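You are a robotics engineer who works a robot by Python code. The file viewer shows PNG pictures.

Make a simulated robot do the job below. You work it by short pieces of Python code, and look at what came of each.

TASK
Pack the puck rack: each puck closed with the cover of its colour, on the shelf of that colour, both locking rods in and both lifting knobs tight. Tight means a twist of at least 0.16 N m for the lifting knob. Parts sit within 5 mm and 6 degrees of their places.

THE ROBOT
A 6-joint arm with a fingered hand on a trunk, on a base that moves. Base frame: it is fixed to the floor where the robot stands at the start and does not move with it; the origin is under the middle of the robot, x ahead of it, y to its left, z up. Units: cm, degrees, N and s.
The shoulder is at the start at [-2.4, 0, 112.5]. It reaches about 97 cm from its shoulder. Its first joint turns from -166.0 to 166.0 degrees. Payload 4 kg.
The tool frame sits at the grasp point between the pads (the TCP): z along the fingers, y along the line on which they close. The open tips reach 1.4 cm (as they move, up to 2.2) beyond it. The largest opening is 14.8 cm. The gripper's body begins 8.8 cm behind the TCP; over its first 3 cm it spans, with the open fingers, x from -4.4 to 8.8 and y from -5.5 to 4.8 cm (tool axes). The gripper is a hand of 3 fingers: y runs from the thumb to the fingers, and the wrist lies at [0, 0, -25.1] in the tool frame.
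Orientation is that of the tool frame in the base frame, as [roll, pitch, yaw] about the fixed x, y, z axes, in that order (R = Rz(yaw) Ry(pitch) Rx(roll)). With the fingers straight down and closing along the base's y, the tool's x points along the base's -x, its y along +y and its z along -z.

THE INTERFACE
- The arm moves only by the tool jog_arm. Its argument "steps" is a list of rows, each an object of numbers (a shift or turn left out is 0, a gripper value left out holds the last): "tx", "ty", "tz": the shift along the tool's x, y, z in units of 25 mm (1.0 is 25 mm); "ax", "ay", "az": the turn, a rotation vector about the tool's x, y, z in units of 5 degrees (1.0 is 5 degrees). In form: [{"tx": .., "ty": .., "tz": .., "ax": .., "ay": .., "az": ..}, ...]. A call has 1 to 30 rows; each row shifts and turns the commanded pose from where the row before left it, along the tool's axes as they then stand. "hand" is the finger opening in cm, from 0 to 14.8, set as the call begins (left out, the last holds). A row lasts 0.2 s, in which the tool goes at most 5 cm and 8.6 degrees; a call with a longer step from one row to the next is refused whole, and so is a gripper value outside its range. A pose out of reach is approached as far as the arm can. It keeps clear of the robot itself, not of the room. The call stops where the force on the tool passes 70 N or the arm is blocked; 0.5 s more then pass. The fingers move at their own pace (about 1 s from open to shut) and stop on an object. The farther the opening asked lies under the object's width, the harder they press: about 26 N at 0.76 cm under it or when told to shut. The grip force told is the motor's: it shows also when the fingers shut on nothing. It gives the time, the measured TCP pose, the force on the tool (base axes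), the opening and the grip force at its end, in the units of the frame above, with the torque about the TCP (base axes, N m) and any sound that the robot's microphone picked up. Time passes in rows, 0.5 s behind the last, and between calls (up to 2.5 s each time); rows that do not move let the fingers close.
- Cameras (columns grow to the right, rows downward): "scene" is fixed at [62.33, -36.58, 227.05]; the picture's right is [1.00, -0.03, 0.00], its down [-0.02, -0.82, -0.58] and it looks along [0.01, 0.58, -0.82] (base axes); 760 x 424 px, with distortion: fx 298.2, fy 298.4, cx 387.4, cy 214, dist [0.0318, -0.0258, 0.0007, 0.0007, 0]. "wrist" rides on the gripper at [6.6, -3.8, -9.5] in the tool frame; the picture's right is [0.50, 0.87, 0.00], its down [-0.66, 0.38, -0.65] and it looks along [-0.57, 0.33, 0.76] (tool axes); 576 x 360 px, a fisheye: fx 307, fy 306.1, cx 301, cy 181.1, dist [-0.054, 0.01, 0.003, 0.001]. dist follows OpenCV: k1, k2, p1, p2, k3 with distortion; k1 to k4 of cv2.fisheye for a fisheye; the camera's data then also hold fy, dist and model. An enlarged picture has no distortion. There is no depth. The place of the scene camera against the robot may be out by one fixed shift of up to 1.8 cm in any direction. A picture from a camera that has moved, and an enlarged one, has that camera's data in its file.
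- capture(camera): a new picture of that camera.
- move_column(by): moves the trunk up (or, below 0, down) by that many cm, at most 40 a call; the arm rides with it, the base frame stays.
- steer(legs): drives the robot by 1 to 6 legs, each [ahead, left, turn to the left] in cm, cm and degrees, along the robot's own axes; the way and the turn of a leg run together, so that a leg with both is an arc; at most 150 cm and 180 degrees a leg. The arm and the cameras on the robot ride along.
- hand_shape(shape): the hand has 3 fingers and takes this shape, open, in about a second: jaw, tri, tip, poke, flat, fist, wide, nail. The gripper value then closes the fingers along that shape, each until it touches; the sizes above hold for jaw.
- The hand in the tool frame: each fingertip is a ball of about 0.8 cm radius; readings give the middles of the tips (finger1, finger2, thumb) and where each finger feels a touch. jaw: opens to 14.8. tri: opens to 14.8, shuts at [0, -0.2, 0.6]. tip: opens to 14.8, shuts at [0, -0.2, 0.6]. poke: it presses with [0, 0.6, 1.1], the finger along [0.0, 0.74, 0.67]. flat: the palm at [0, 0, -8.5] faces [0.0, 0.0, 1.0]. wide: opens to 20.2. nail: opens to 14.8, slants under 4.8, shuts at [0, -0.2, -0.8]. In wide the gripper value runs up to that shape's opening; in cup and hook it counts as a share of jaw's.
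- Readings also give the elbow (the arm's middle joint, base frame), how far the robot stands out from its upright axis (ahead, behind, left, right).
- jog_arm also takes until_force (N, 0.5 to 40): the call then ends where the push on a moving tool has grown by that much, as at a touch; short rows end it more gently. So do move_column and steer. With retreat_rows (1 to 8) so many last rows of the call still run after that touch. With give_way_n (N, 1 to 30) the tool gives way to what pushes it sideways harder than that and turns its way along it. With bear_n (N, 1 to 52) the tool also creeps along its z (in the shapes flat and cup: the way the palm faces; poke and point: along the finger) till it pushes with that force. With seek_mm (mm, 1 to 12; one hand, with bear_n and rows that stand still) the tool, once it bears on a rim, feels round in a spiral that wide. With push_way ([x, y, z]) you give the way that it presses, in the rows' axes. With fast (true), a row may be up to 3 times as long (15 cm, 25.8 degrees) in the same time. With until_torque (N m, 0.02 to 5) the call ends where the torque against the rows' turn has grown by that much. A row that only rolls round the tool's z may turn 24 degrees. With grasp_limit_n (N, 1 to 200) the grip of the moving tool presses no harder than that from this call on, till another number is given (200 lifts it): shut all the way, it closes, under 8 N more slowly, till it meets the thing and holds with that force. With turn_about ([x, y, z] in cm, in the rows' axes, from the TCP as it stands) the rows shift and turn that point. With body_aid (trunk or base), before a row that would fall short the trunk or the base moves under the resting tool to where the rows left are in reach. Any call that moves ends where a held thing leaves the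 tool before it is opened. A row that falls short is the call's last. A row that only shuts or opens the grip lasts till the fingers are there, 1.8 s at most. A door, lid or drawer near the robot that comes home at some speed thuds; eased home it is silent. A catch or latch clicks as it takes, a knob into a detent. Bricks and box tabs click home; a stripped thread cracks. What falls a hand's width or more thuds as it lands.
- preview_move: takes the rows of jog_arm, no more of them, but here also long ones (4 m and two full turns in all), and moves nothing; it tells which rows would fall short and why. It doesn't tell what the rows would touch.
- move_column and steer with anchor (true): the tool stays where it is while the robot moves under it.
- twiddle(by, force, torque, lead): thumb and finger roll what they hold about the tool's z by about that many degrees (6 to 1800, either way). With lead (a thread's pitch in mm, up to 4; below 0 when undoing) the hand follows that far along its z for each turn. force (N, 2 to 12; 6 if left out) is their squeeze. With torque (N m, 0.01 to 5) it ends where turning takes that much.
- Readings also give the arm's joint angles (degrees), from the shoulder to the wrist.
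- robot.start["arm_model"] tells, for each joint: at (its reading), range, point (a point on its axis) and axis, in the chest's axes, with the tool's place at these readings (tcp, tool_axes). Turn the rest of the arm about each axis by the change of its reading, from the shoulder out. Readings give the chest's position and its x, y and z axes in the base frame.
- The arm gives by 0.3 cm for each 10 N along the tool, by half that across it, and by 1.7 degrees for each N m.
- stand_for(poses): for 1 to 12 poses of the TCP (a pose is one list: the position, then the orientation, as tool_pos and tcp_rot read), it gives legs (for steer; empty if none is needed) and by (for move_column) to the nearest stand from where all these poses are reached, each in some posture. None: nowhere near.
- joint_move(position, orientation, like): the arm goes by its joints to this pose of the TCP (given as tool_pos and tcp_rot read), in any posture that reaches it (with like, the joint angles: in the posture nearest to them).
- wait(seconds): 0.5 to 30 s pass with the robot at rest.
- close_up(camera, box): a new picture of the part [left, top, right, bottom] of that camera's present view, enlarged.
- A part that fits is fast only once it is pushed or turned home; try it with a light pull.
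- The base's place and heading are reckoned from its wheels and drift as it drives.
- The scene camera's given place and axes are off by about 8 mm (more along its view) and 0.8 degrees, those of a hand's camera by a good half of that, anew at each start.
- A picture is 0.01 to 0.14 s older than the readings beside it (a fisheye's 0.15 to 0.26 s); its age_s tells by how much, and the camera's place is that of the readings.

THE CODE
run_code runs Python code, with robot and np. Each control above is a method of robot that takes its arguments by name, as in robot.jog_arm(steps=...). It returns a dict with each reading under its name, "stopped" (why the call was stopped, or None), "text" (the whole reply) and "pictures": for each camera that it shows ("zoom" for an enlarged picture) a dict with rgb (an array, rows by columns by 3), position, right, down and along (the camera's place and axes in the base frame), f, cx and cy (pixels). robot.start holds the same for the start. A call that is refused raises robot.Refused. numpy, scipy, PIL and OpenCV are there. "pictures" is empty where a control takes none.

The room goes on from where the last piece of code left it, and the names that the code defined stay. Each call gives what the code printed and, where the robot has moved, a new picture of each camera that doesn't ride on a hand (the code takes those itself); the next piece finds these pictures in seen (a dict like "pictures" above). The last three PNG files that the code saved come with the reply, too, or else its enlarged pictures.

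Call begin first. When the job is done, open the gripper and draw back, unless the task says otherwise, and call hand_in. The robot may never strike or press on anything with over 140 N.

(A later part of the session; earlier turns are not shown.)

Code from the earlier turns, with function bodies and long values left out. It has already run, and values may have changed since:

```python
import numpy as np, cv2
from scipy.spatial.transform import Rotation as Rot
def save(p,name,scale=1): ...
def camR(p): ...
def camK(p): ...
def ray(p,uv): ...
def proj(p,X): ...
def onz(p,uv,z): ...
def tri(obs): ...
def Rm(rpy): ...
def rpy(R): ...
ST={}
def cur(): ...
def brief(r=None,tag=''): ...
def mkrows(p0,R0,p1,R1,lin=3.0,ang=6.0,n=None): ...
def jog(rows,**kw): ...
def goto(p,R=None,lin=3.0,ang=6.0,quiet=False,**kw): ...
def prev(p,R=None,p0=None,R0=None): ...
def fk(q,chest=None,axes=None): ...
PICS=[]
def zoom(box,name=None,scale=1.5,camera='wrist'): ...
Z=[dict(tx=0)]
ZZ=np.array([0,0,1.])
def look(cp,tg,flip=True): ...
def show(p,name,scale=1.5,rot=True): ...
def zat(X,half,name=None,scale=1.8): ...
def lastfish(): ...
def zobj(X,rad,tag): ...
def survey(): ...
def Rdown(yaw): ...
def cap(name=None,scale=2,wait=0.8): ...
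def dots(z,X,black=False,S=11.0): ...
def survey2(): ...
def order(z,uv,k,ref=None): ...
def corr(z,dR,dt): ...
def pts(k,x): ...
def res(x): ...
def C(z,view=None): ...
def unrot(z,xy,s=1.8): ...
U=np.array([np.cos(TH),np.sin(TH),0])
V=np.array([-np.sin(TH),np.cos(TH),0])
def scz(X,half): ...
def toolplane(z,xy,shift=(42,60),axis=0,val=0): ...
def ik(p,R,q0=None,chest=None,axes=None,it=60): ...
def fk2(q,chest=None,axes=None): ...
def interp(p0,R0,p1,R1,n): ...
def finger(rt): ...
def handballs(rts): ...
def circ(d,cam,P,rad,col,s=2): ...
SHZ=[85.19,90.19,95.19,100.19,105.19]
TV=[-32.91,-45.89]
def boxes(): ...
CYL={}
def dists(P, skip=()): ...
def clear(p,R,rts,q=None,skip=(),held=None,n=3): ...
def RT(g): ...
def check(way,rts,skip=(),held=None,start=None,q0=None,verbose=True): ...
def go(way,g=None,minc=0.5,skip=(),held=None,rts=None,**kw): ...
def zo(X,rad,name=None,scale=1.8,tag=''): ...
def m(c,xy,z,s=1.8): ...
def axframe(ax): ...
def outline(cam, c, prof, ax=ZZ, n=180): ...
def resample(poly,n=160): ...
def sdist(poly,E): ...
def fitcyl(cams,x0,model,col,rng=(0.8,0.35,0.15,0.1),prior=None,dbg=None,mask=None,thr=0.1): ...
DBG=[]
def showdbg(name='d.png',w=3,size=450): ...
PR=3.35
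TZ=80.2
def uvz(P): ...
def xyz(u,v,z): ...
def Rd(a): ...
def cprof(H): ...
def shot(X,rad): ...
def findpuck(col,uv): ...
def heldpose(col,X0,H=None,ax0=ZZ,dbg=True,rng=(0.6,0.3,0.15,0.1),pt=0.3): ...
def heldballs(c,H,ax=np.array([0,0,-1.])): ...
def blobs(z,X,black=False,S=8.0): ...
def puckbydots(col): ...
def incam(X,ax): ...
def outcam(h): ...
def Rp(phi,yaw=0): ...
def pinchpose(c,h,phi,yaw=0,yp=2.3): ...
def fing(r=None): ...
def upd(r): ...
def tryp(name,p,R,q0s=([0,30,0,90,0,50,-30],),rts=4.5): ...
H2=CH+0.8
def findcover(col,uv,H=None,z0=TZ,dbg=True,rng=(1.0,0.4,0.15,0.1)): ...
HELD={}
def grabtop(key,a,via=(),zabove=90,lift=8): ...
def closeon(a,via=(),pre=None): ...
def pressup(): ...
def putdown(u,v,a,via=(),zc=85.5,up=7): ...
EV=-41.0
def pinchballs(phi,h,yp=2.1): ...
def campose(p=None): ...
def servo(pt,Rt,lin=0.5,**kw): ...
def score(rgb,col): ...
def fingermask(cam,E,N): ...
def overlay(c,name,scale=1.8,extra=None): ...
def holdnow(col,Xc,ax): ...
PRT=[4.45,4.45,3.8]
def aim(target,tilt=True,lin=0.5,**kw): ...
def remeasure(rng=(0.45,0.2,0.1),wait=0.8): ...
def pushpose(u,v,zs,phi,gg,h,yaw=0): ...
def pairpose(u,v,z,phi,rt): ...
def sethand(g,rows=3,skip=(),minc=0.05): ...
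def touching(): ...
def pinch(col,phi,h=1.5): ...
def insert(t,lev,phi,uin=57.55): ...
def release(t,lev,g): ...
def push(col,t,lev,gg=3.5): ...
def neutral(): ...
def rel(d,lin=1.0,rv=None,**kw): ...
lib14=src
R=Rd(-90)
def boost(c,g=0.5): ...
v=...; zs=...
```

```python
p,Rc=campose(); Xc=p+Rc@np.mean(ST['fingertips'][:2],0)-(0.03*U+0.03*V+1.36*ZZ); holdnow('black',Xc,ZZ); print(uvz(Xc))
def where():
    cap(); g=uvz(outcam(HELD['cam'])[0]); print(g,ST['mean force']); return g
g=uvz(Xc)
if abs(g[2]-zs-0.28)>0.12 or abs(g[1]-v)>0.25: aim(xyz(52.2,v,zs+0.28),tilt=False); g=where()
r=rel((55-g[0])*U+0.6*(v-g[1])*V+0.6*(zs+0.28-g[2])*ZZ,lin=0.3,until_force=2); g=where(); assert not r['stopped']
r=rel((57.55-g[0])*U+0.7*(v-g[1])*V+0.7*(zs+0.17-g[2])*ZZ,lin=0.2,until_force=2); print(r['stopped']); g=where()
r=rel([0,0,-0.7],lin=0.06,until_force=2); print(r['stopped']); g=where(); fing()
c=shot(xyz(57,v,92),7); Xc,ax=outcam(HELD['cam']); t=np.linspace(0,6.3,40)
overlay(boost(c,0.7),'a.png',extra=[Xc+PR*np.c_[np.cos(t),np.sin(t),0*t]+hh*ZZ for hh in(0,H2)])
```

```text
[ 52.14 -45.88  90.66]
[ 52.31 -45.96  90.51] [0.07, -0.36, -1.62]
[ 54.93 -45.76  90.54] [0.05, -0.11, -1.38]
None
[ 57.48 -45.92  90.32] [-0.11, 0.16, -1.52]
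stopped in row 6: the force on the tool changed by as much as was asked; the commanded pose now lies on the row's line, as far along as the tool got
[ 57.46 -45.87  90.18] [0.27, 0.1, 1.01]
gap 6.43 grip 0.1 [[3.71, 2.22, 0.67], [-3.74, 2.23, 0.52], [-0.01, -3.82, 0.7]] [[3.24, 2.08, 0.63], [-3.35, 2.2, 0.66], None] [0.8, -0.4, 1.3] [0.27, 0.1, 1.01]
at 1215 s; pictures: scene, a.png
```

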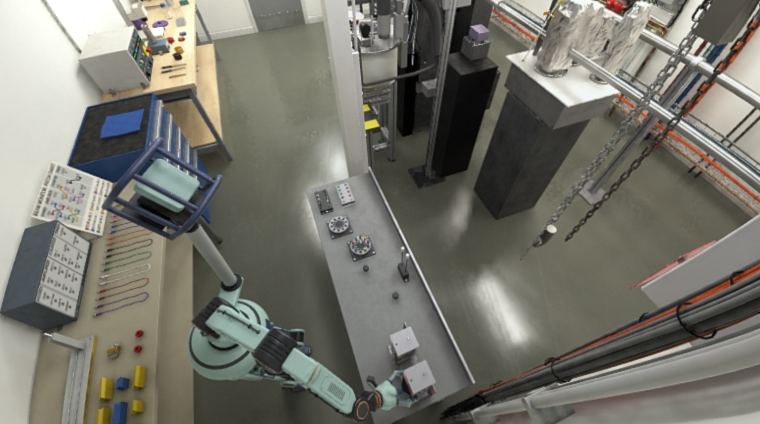

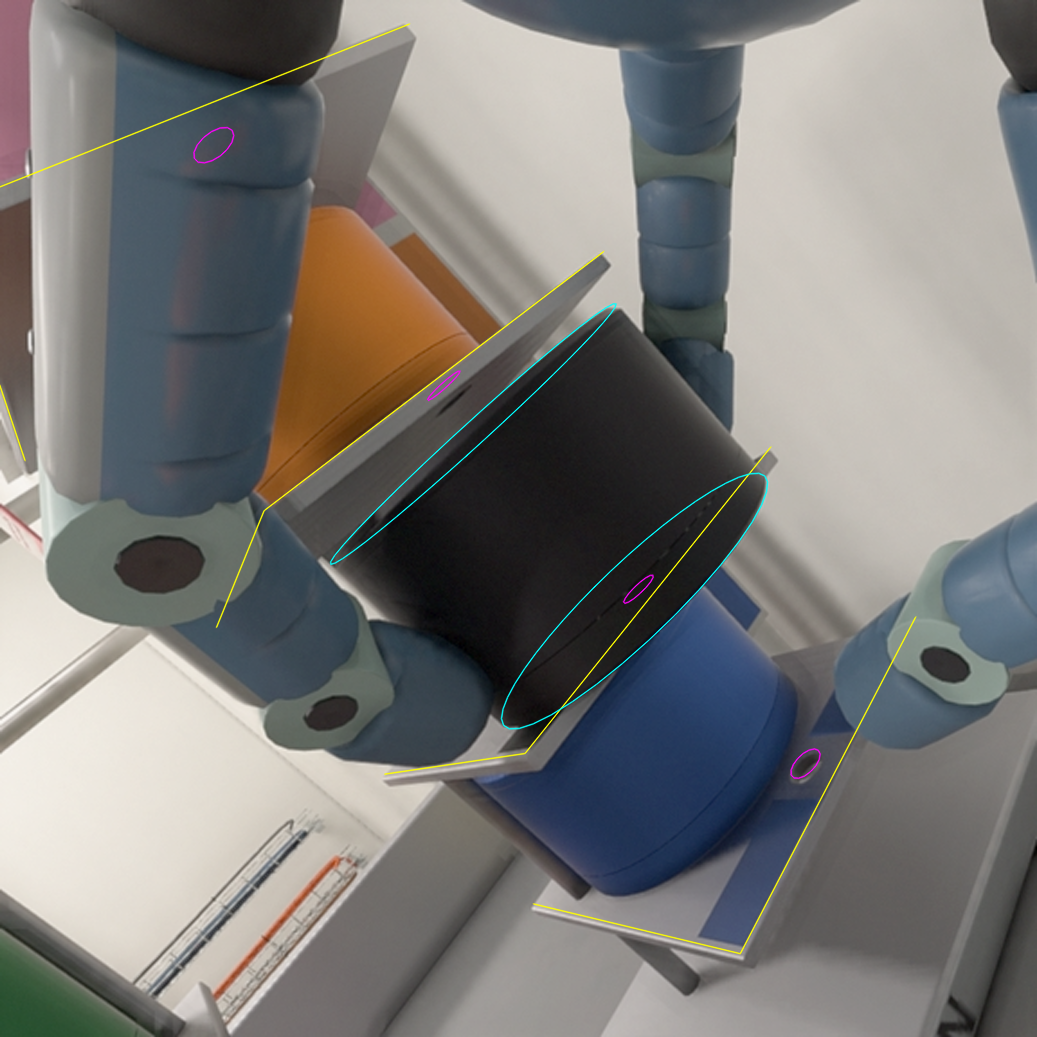

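```python
try:
    try: release(1,1,g)
    except RuntimeError as e:
        print(e)
        if 'check the puck' not in str(e): raise
    if not 57<CYL['shelf_black'][0]<58.2: raise RuntimeError('look')
    push('black',1,1); neutral()
    go([(xyz(38,-36,100),Rd(-70)),look(xyz(29,-39.4,101),xyz(58,-39.4,93))],g=14); cap(); c=shot(xyz(58,-39.4,94),14); show(c,'a.png',1.9)
finally: showdbg(w=2,size=576)
```

```text
gap 8.92 grip 0.0 [[4.5, 2.61, 0.59], [-4.52, 2.6, 0.54], [0.01, -5.32, 0.61]] None [-0.1, -0.5, 0.0] [-0.15, 0.04, -0.81]
left at [ 57.69 -45.93  90.16] 92
push True [ 57.89 -45.82  91.84] [-0.65, -1.12, -0.58]
seated [61.23  0.27 -0.02] 122
at 1250 s; pictures: scene, a.png, d.png
```

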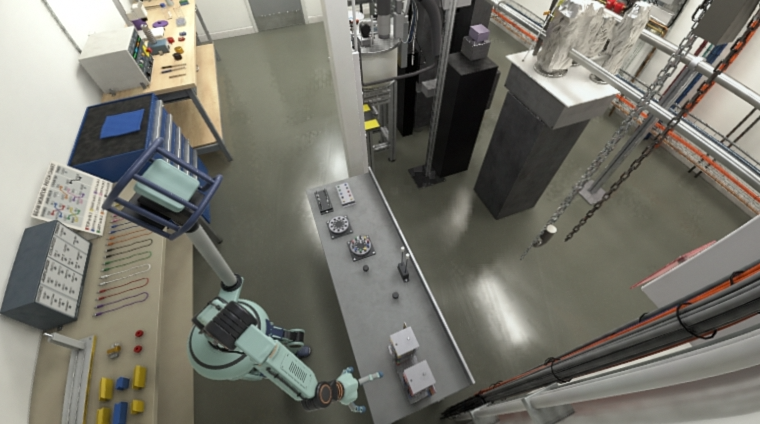

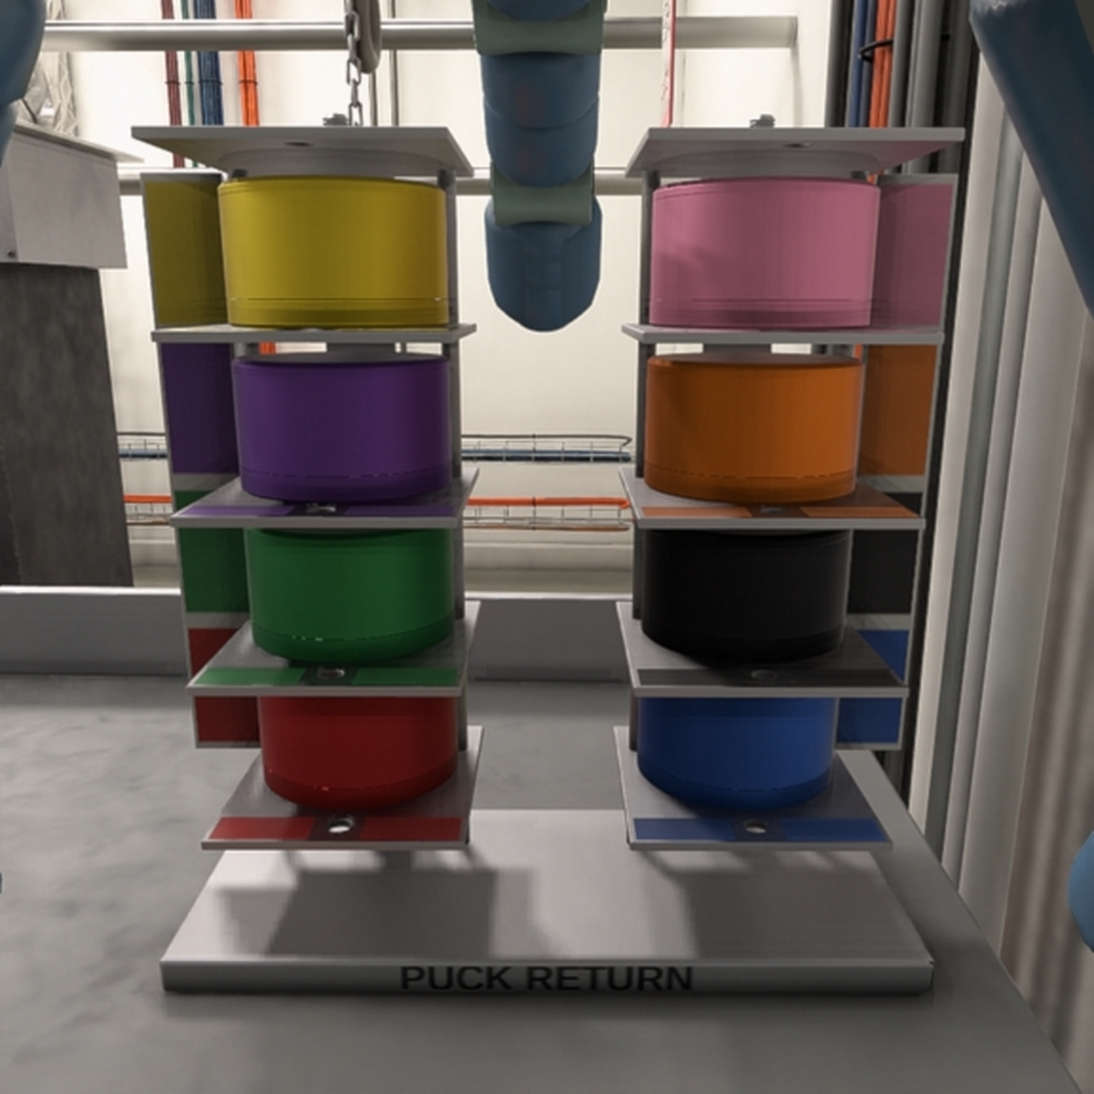

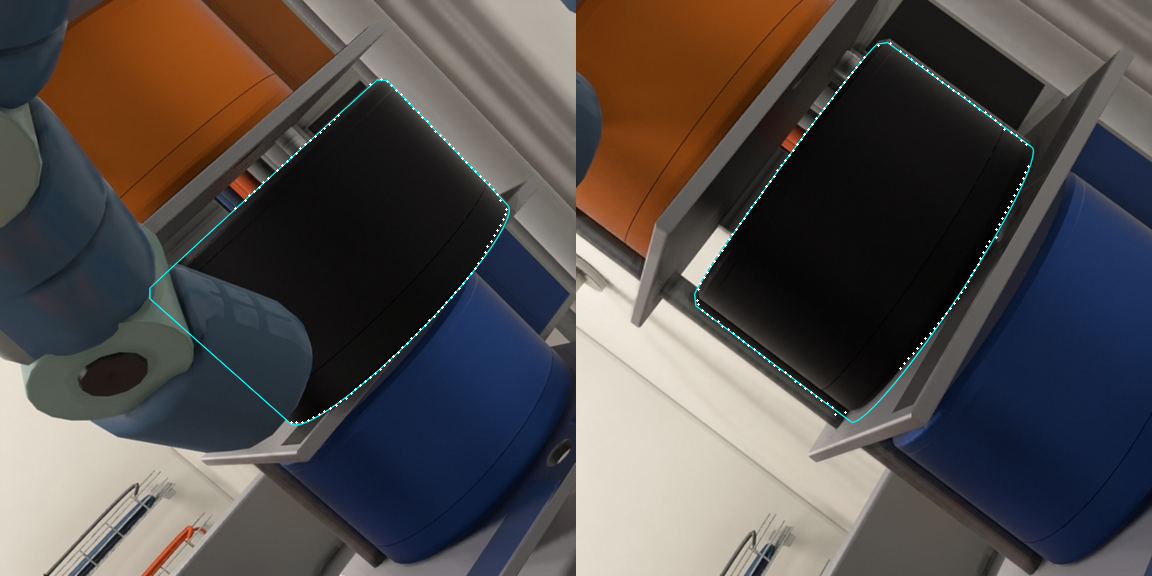

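```python
go([(xyz(36,-28,108),Rd(-60)),(np.array([28,6,114.]),Rd(-45))])
r=upd(robot.steer(legs=[[21,0,0]])); print(r['robot x, y, heading'],r['chest position'],r['stopped'])
go([look(xyz(50,-14,112),xyz(77,2.5,96))]); cap(); ra=shot(xyz(77,2.7,94),13); show(ra,'a.png',1.9); ra2=shot(xyz(77,2.7,103.5),4.5)
go([look(xyz(52,18,112),xyz(77,2.5,96))]); cap(); rb=shot(xyz(77,2.7,94),13); show(rb,'b.png',1.9); rb2=shot(xyz(77,2.7,103.5),4.5)
save(np.hstack([cv2.rotate(c['rgb'],cv2.ROTATE_180) for c in(ra2,rb2)]),'c.png',1.25); print(ra2['rgb'].shape,ra['rgb'].shape)
```

```text
[21.25, 0.27, -0.5] [15.66, 0.05, 112.88] None
(576, 576, 3) (576, 576, 3)
at 1264 s; pictures: scene, a.png, b.png, c.png
```

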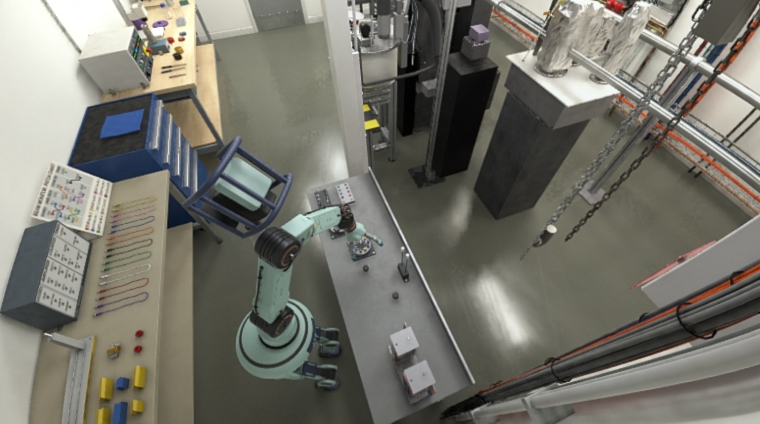

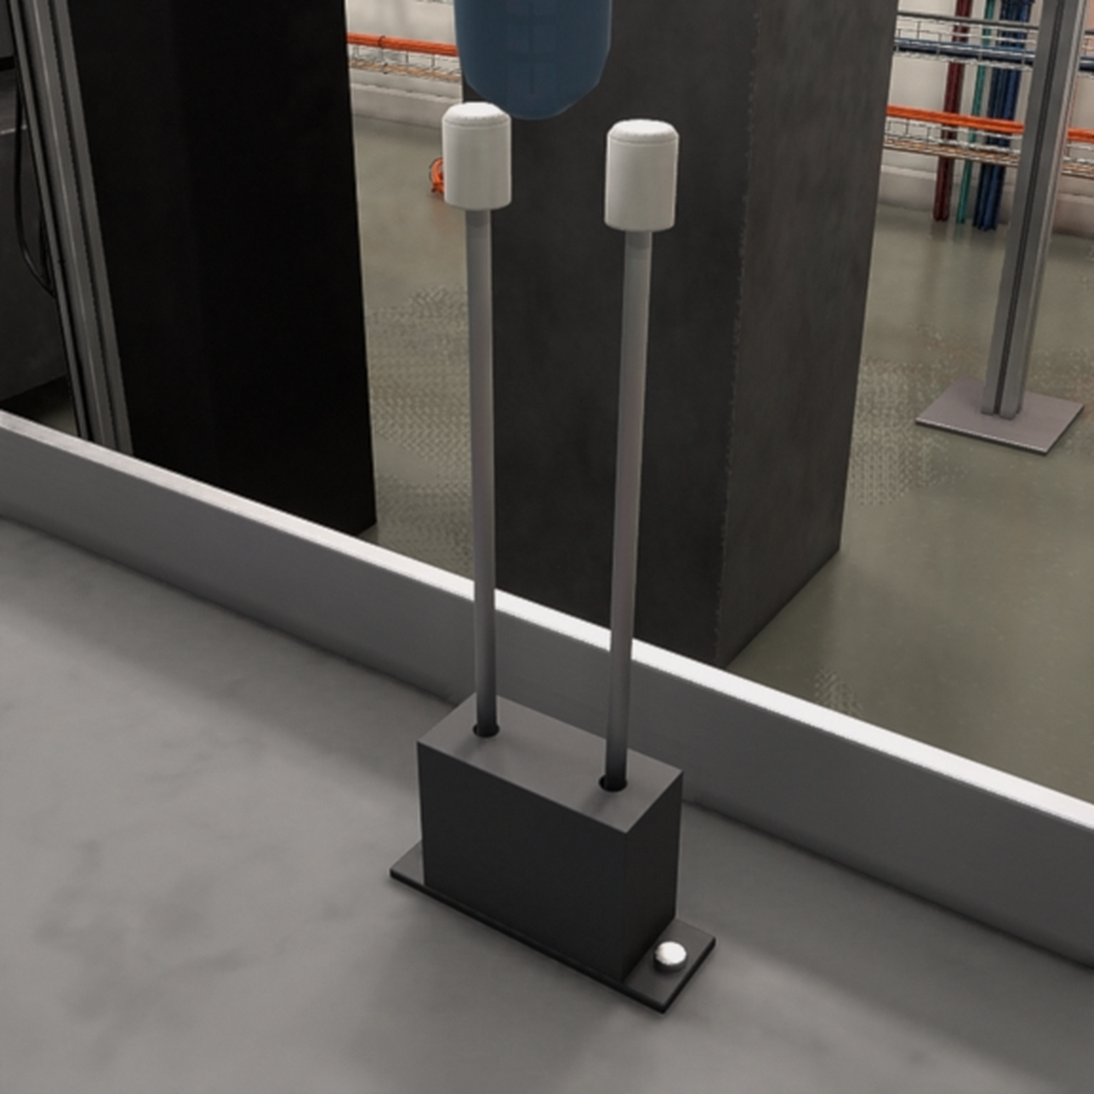

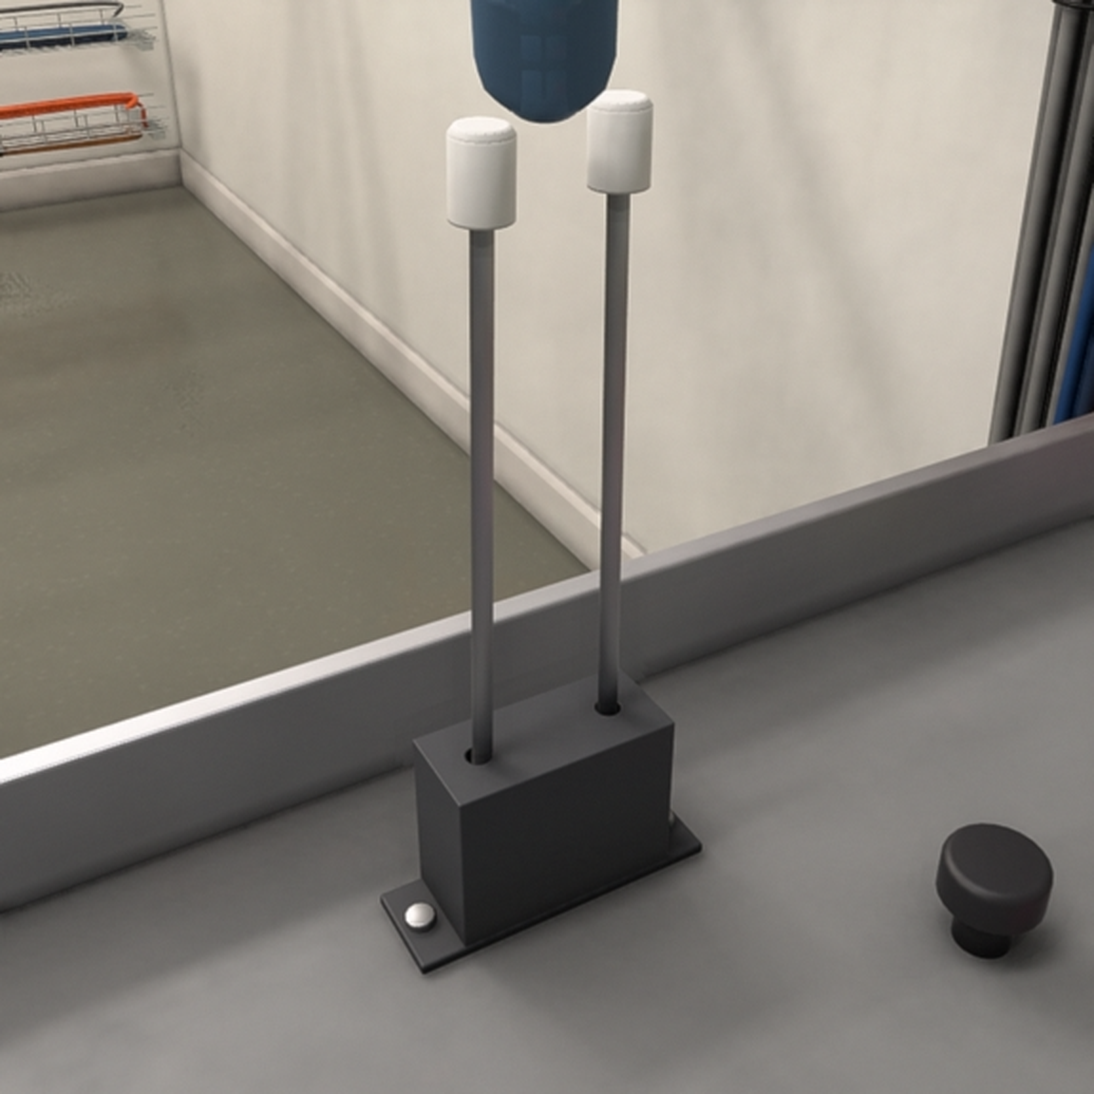

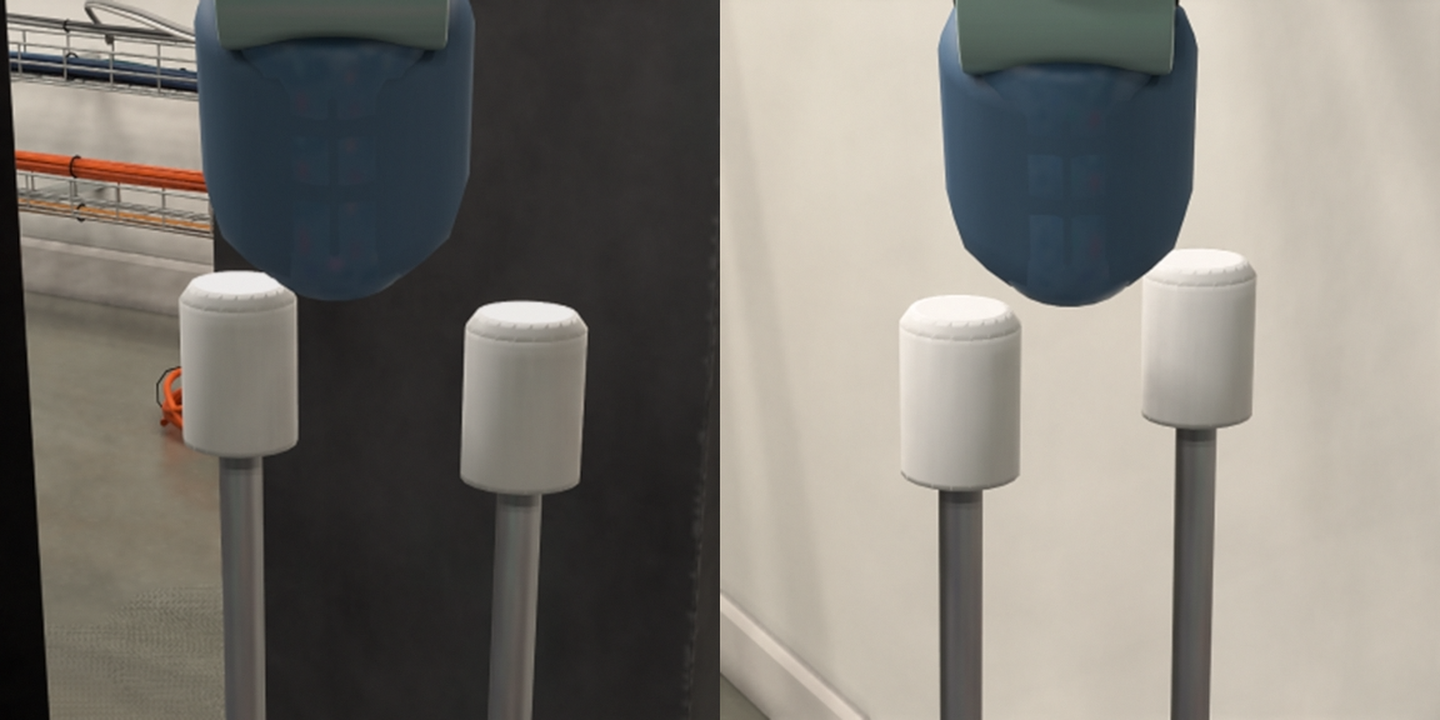

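```python
def T2(a,b,ca=ra2,cb=rb2,s=1.25,dx=720):
    P,e=tri([(ca,unrot(ca,a,s)),(cb,unrot(cb,(b[0]-dx,b[1]),s))]); return uvz(P),e
print('top1',T2((237,283),(960,309)),'top2',T2((527,314),(1200,260)))
print('bot1',T2((241,441),(960,473)),'bot2',T2((520,477),(1196,413)))
print('hole1',T2((487,731),(483,757),ra,rb,1.9,0),'hole2',T2((616,784),(608,709),ra,rb,1.9,0))
P=xyz(*T2((527,314),(1200,260))[0]); d=(P-ra2['position'])@ra2['along']; print('head dia',(586-463)/1.25*d/ra2['f'],'shaft',(541-496)/1.25*d/ra2['f'])
print('knobB',uvz(onz(rb,unrot(rb,[(996,858)],1.9),83.1)),uvz(onz(rb,unrot(rb,[(980,940)],1.9),80.2)))
```

```text
top1 (array([ 76.88,   4.38, 104.45]), array([0.06, 0.06])) top2 (array([ 77.5 ,   0.23, 104.45]), array([0.07, 0.07]))
bot1 (array([ 76.93,   4.4 , 102.23]), array([0.06, 0.06])) bot2 (array([ 77.47,   0.24, 102.26]), array([0.07, 0.07]))
hole1 (array([77.11,  4.62, 86.04]), array([0.03, 0.03])) hole2 (array([77.16,  0.26, 85.94]), array([0.03, 0.03]))
head dia 1.5980995720932092 shaft 0.584670575156052
knobB [[68.52 -7.83 83.1 ]] [[68.19 -7.46 80.2 ]]
at 1264 s; pictures: none, as the robot has not moved
```

```python
CYL['rod1']=(76.9,4.39,0.8,86,104.45); CYL['rod2']=(77.49,0.23,0.8,86,104.45)
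hprof=[(0.75,0),(0.8,0.05),(0.8,2.0),(0.6,2.2)]
def findhead(X0,dbg=True,ax=ZZ,rng=(0.35,0.2,0.1),pz=4):
    c=shot(X0+ax*1.1,2.2); x,n=fitcyl([c],X0,lambda x:(x,hprof,ax),'white',rng=rng,prior=[0,0,pz],dbg=dbg,mask=fingermask,thr=0.06); return x,n
Ra=Rd(-120)
go([(xyz(62,2,112),Rd(-100)),(xyz(77.49,0.23,108.5),Ra)],g=4.0)
cap('a.png'); x,n=findhead(xyz(77.48,0.23,102.25)); print(uvz(x),n,ST['joint angles']); showdbg(size=576)
print(clear(xyz(77.49,0.23,104.15),Ra,RT(4.0),n=3))
```

```text
[ 77.55   0.4  102.36] 162 [-30.1, 32.0, 0.0, 67.5, -4.2, 74.3, 39.3]
[(1.1, 'rod2', 'f2_l2'), (1.6, 'rod1', 'f2_l2'), (16.46, 'holder', 'f2_l2')]
at 1269 s; pictures: scene, a.png, d.png
```

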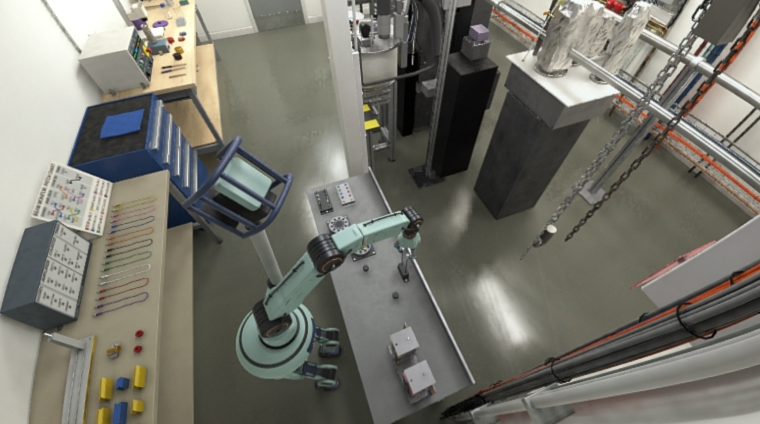

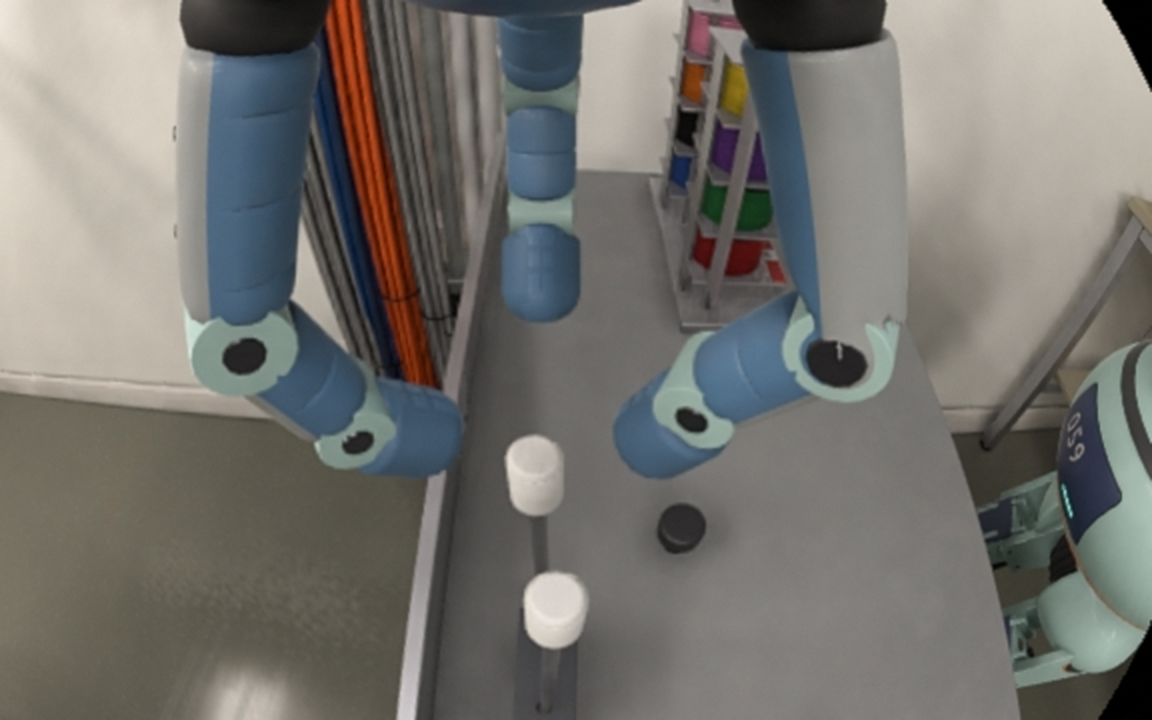

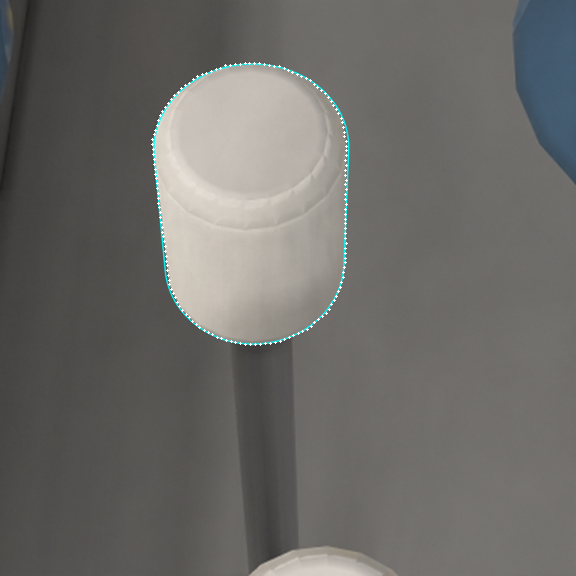

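```python
r=servo(xyz(77.35,0.3,104.15),Ra,lin=0.5,until_force=3); print(r['stopped'])
jog(Z*5,hand=0,grasp_limit_n=14); cap(); fing(); print(ST['torque'])
p,Rc=campose(); print(uvz(p)); del CYL['rod2']
r=rel([0,0,3],lin=0.3,until_force=4); print(r['stopped'],ST['wrist_force'])
assert not r['stopped']
r=rel([0,0,5],lin=0.5,until_force=4); print(r['stopped'])
cap('a.png',wait=1.2); fing(); p,Rc=campose(); print(uvz(p))
c=shot(p-22.5*ZZ,3); show(c,'b.png',1.5)
```

```text
None
gap 1.12 grip 13.9 [[1.09, 0.61, 0.59], [-1.26, 0.72, 0.45], [-0.02, -1.01, 0.47]] [[0.56, 0.46, 0.57], [-0.76, 0.7, 0.55], [-0.06, -0.47, 0.45]] [0.0, -0.2, -0.3] [-0.03, -0.16, -0.15]
[0.01, 0.05, -0.02]
[ 77.34   0.26 104.27]
None [0.1, -0.1, -0.5]
None
gap 1.04 grip 14.6 [[1.11, 0.73, 0.6], [-1.26, 0.72, 0.45], [-0.02, -1.01, 0.47]] [[0.64, 0.62, 0.58], [-0.87, 0.67, 0.58], [-0.08, -0.51, 0.45]] [0.1, -0.1, 0.2] [0.0, -0.11, -0.58]
[ 77.46   0.22 112.23]
at 1280 s; pictures: scene, a.png, b.png
```

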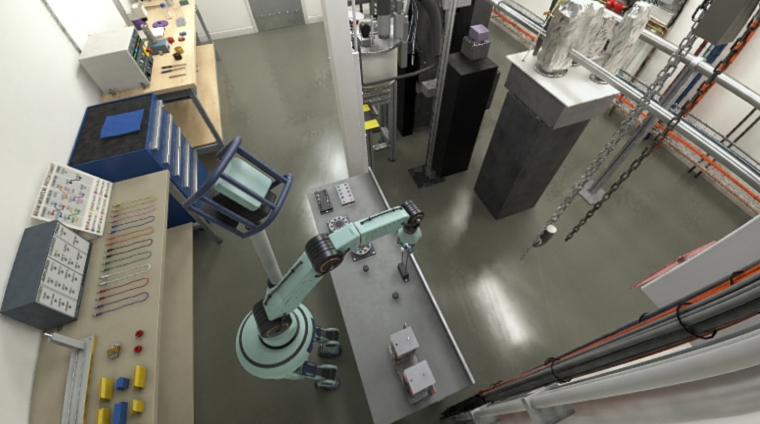

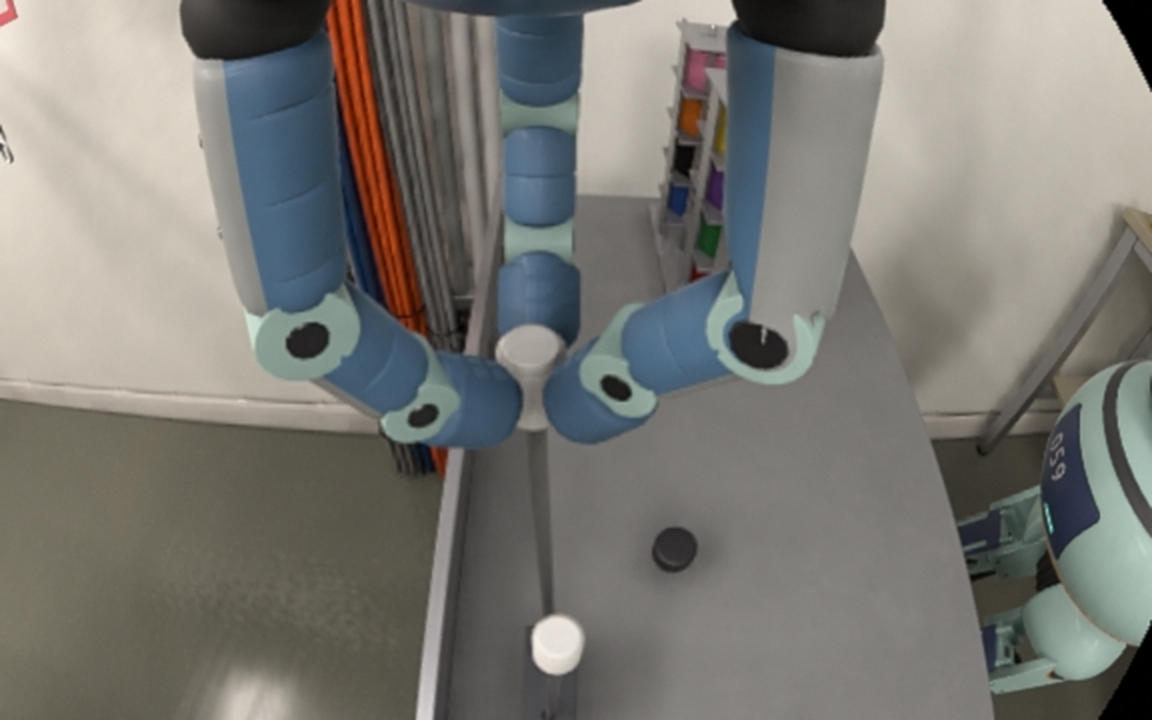

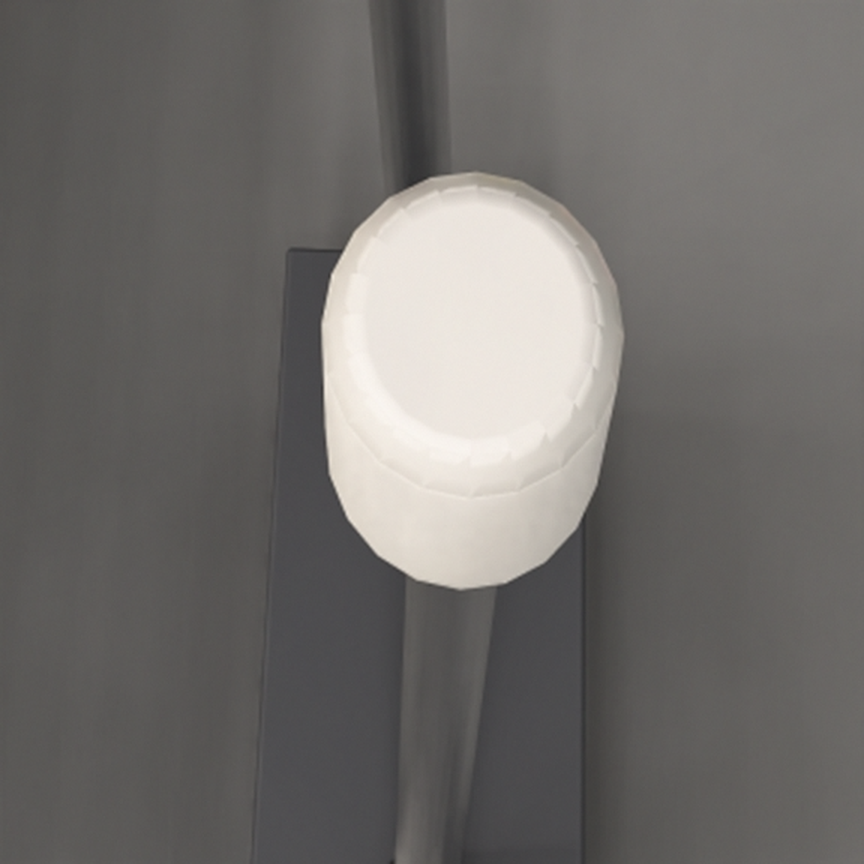

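```python
RB=np.array([[0,0,z_,0.5] for z_ in np.arange(2,24.1,1.0)])
go([(xyz(72,0.2,113),Ra),(xyz(61,-3,112),Rd(-90)),(xyz(61,-3,106),Rd(-90))],held=RB,rts=1.6,lin=1.2,ang=3,minc=0.3)
upd(robot.wait(seconds=0.8))
r=rel([0,0,-3.5],lin=0.12,until_force=1.5); print(r['stopped']); cap(); fing(); p,Rc=campose(); print(uvz(p),uvz(cur()[0]))
c=shot(np.r_[p[:2],80.5],2.2); show(c,'a.png',1.5); c0=c
rel([0,0,3],lin=0.5); cap(); p,Rc=campose(); c=shot(np.r_[p[:2],83.5],2.2); show(c,'b.png',1.5); c1=shot(p-0.4*ZZ,2.2); show(c1,'c.png',1.5)
```

```text
stopped in row 19: the force on the tool changed by as much as was asked; the commanded pose now lies on the row's line, as far along as the tool got
gap 0.99 grip 14.1 [[1.13, 0.69, 0.66], [-1.26, 0.72, 0.45], [0.02, -0.94, 0.61]] [[0.59, 0.54, 0.65], [-0.81, 0.62, 0.51], [-0.07, -0.56, 0.55]] [0.8, -0.6, 0.5] [0.15, 0.31, 0.04]
[ 61.04  -2.99 103.76] [ 60.96  -3.01 103.83]
at 1295 s; pictures: scene, a.png, b.png, c.png
```

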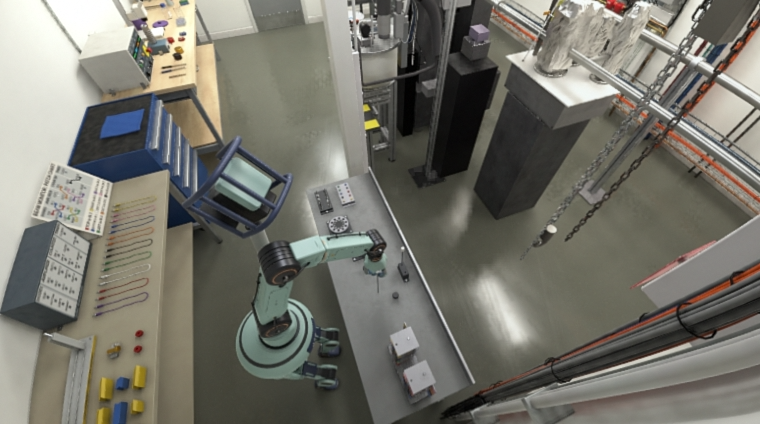

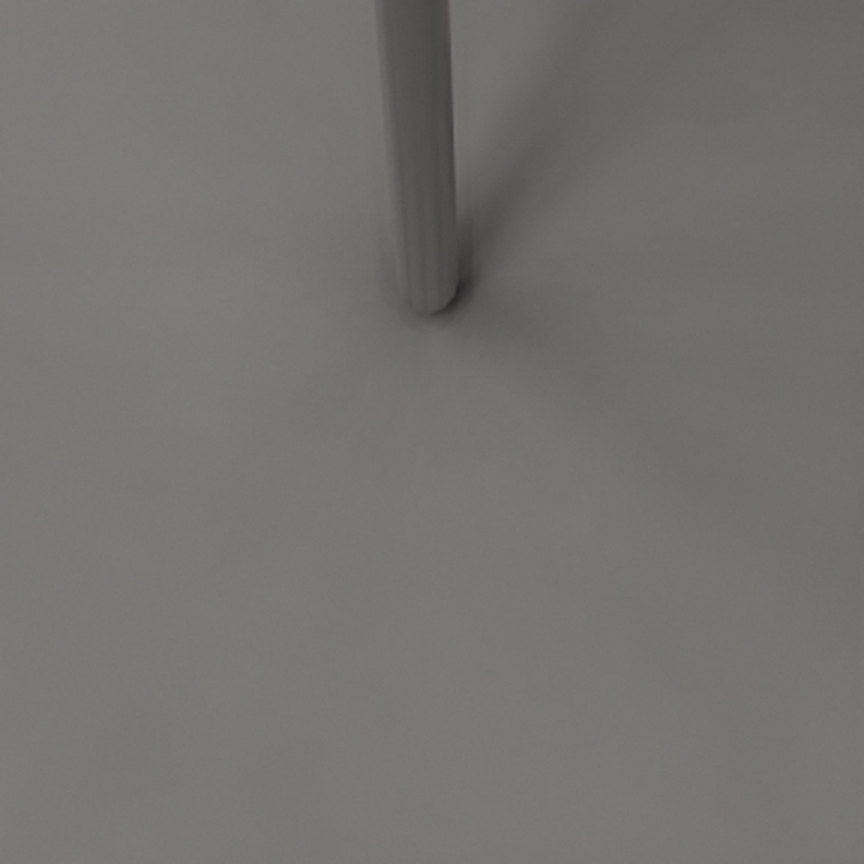

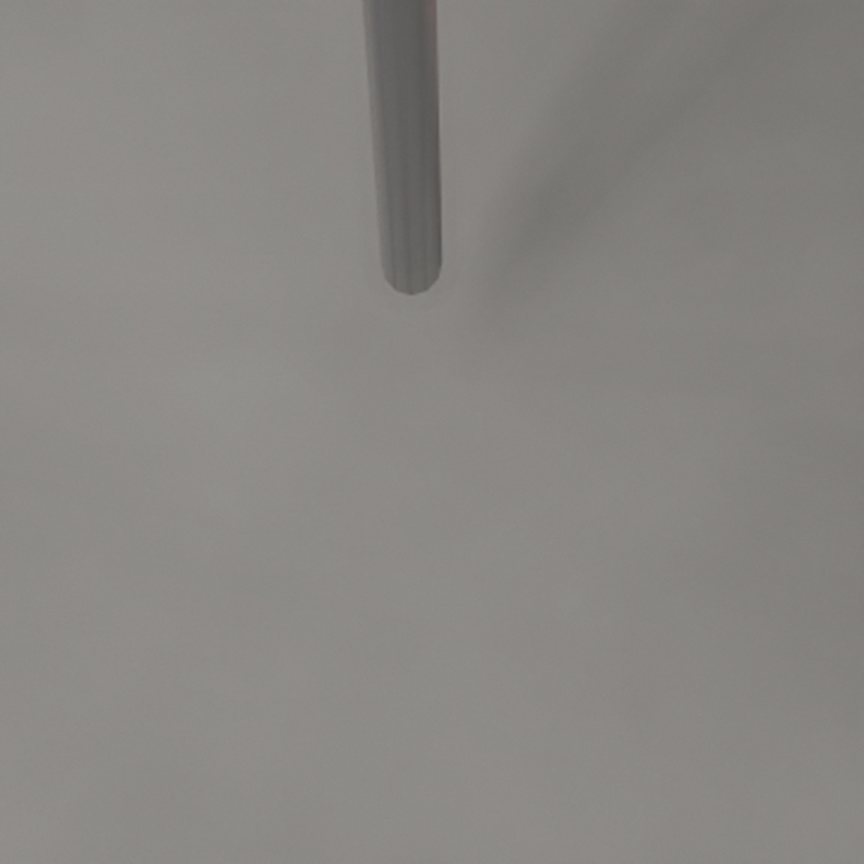

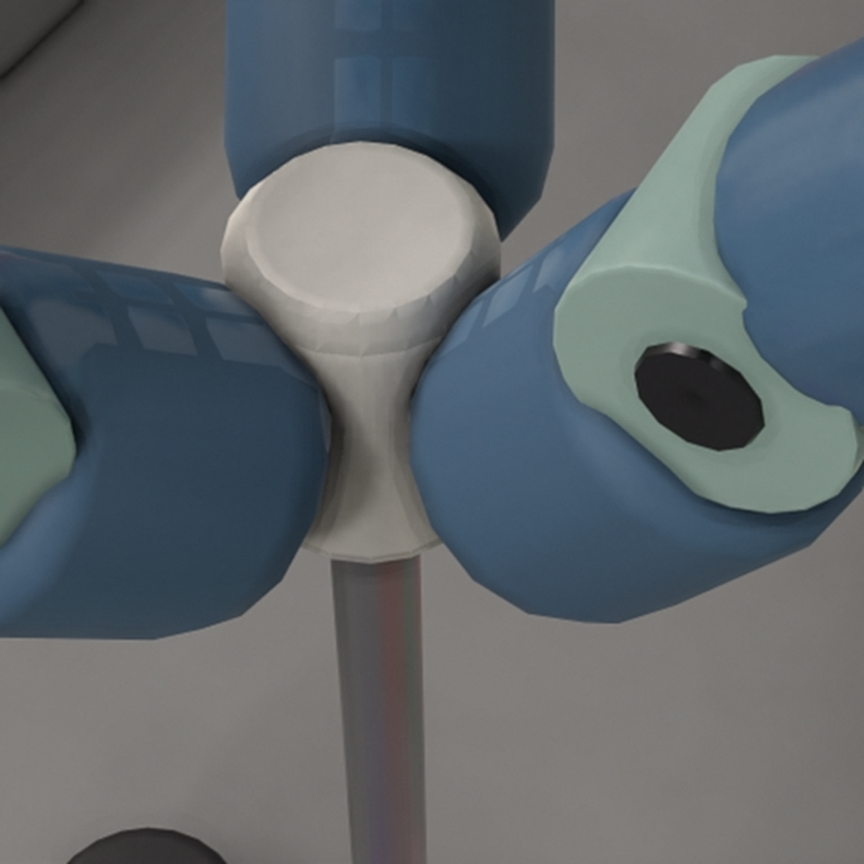

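```python
def intool(c,xy,zt,s=1.5):
    p,Rc=campose(PICS[c['view']]); d=ray(c,unrot(c,xy,s))[0]@Rc; o=Rc.T@(c['position']-p); return o+d*(zt-o[2])/d[2]
tip=intool(c,(411.5,264),23.4); head=intool(c1,(360,228),-0.2); print(tip,head,intool(c0,(429,283),23.4))
def rodR(a,tip,head):
    R0=Rd(a); d=R0@(tip-head); d/=np.linalg.norm(d); return Rot.from_rotvec(np.cross(d,-ZZ)).as_matrix()@R0
Rr=rodR(-90,tip,head); print(rpy(Rr))
RB=np.array([np.r_[head+(tip-head)*s,0.35] for s in np.linspace(0.1,1,22)])
H1=xyz(57.2,TV[1],105.19)
way=[(xyz(56,-8,122),Rr),(xyz(52,-22,131.5),Rr),(H1+2.8*ZZ-Rr@tip,Rr)]
check(way,1.6,held=RB)
go(way,held=RB,rts=1.6,lin=1.5,ang=3)
cap('a.png',wait=1.2); c=shot(H1+1.3*ZZ,2.2); show(c,'b.png',1.5); p,Rc=campose(); print(uvz(p+Rc@tip),ST['joint angles']); fing()
```

```text
[-0.13  0.08 23.4 ] [-0.23  0.35 -0.2 ] [-0.07 -0.16 23.4 ]
[179.34   0.25 111.54]
check: clear (2.45, 'shelf1_4', 'held') ikerr 0.00 jump 6 lim 7 |q6|min 58 q [ 26.  26.   0.  38.   4. 108. -46.]
[ 56.94 -45.8  108.1 ] [25.8, 25.3, 0.0, 39.5, 3.6, 107.5, -46.0]
gap 1.01 grip 14.2 [[1.13, 0.69, 0.66], [-1.26, 0.72, 0.45], [-0.01, -0.99, 0.58]] [[0.6, 0.54, 0.64], [-0.85, 0.61, 0.54], [-0.09, -0.44, 0.47]] [-0.3, 0.1, -0.2] [-0.13, 0.08, -0.49]
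at 1306 s; pictures: scene, a.png, b.png
```

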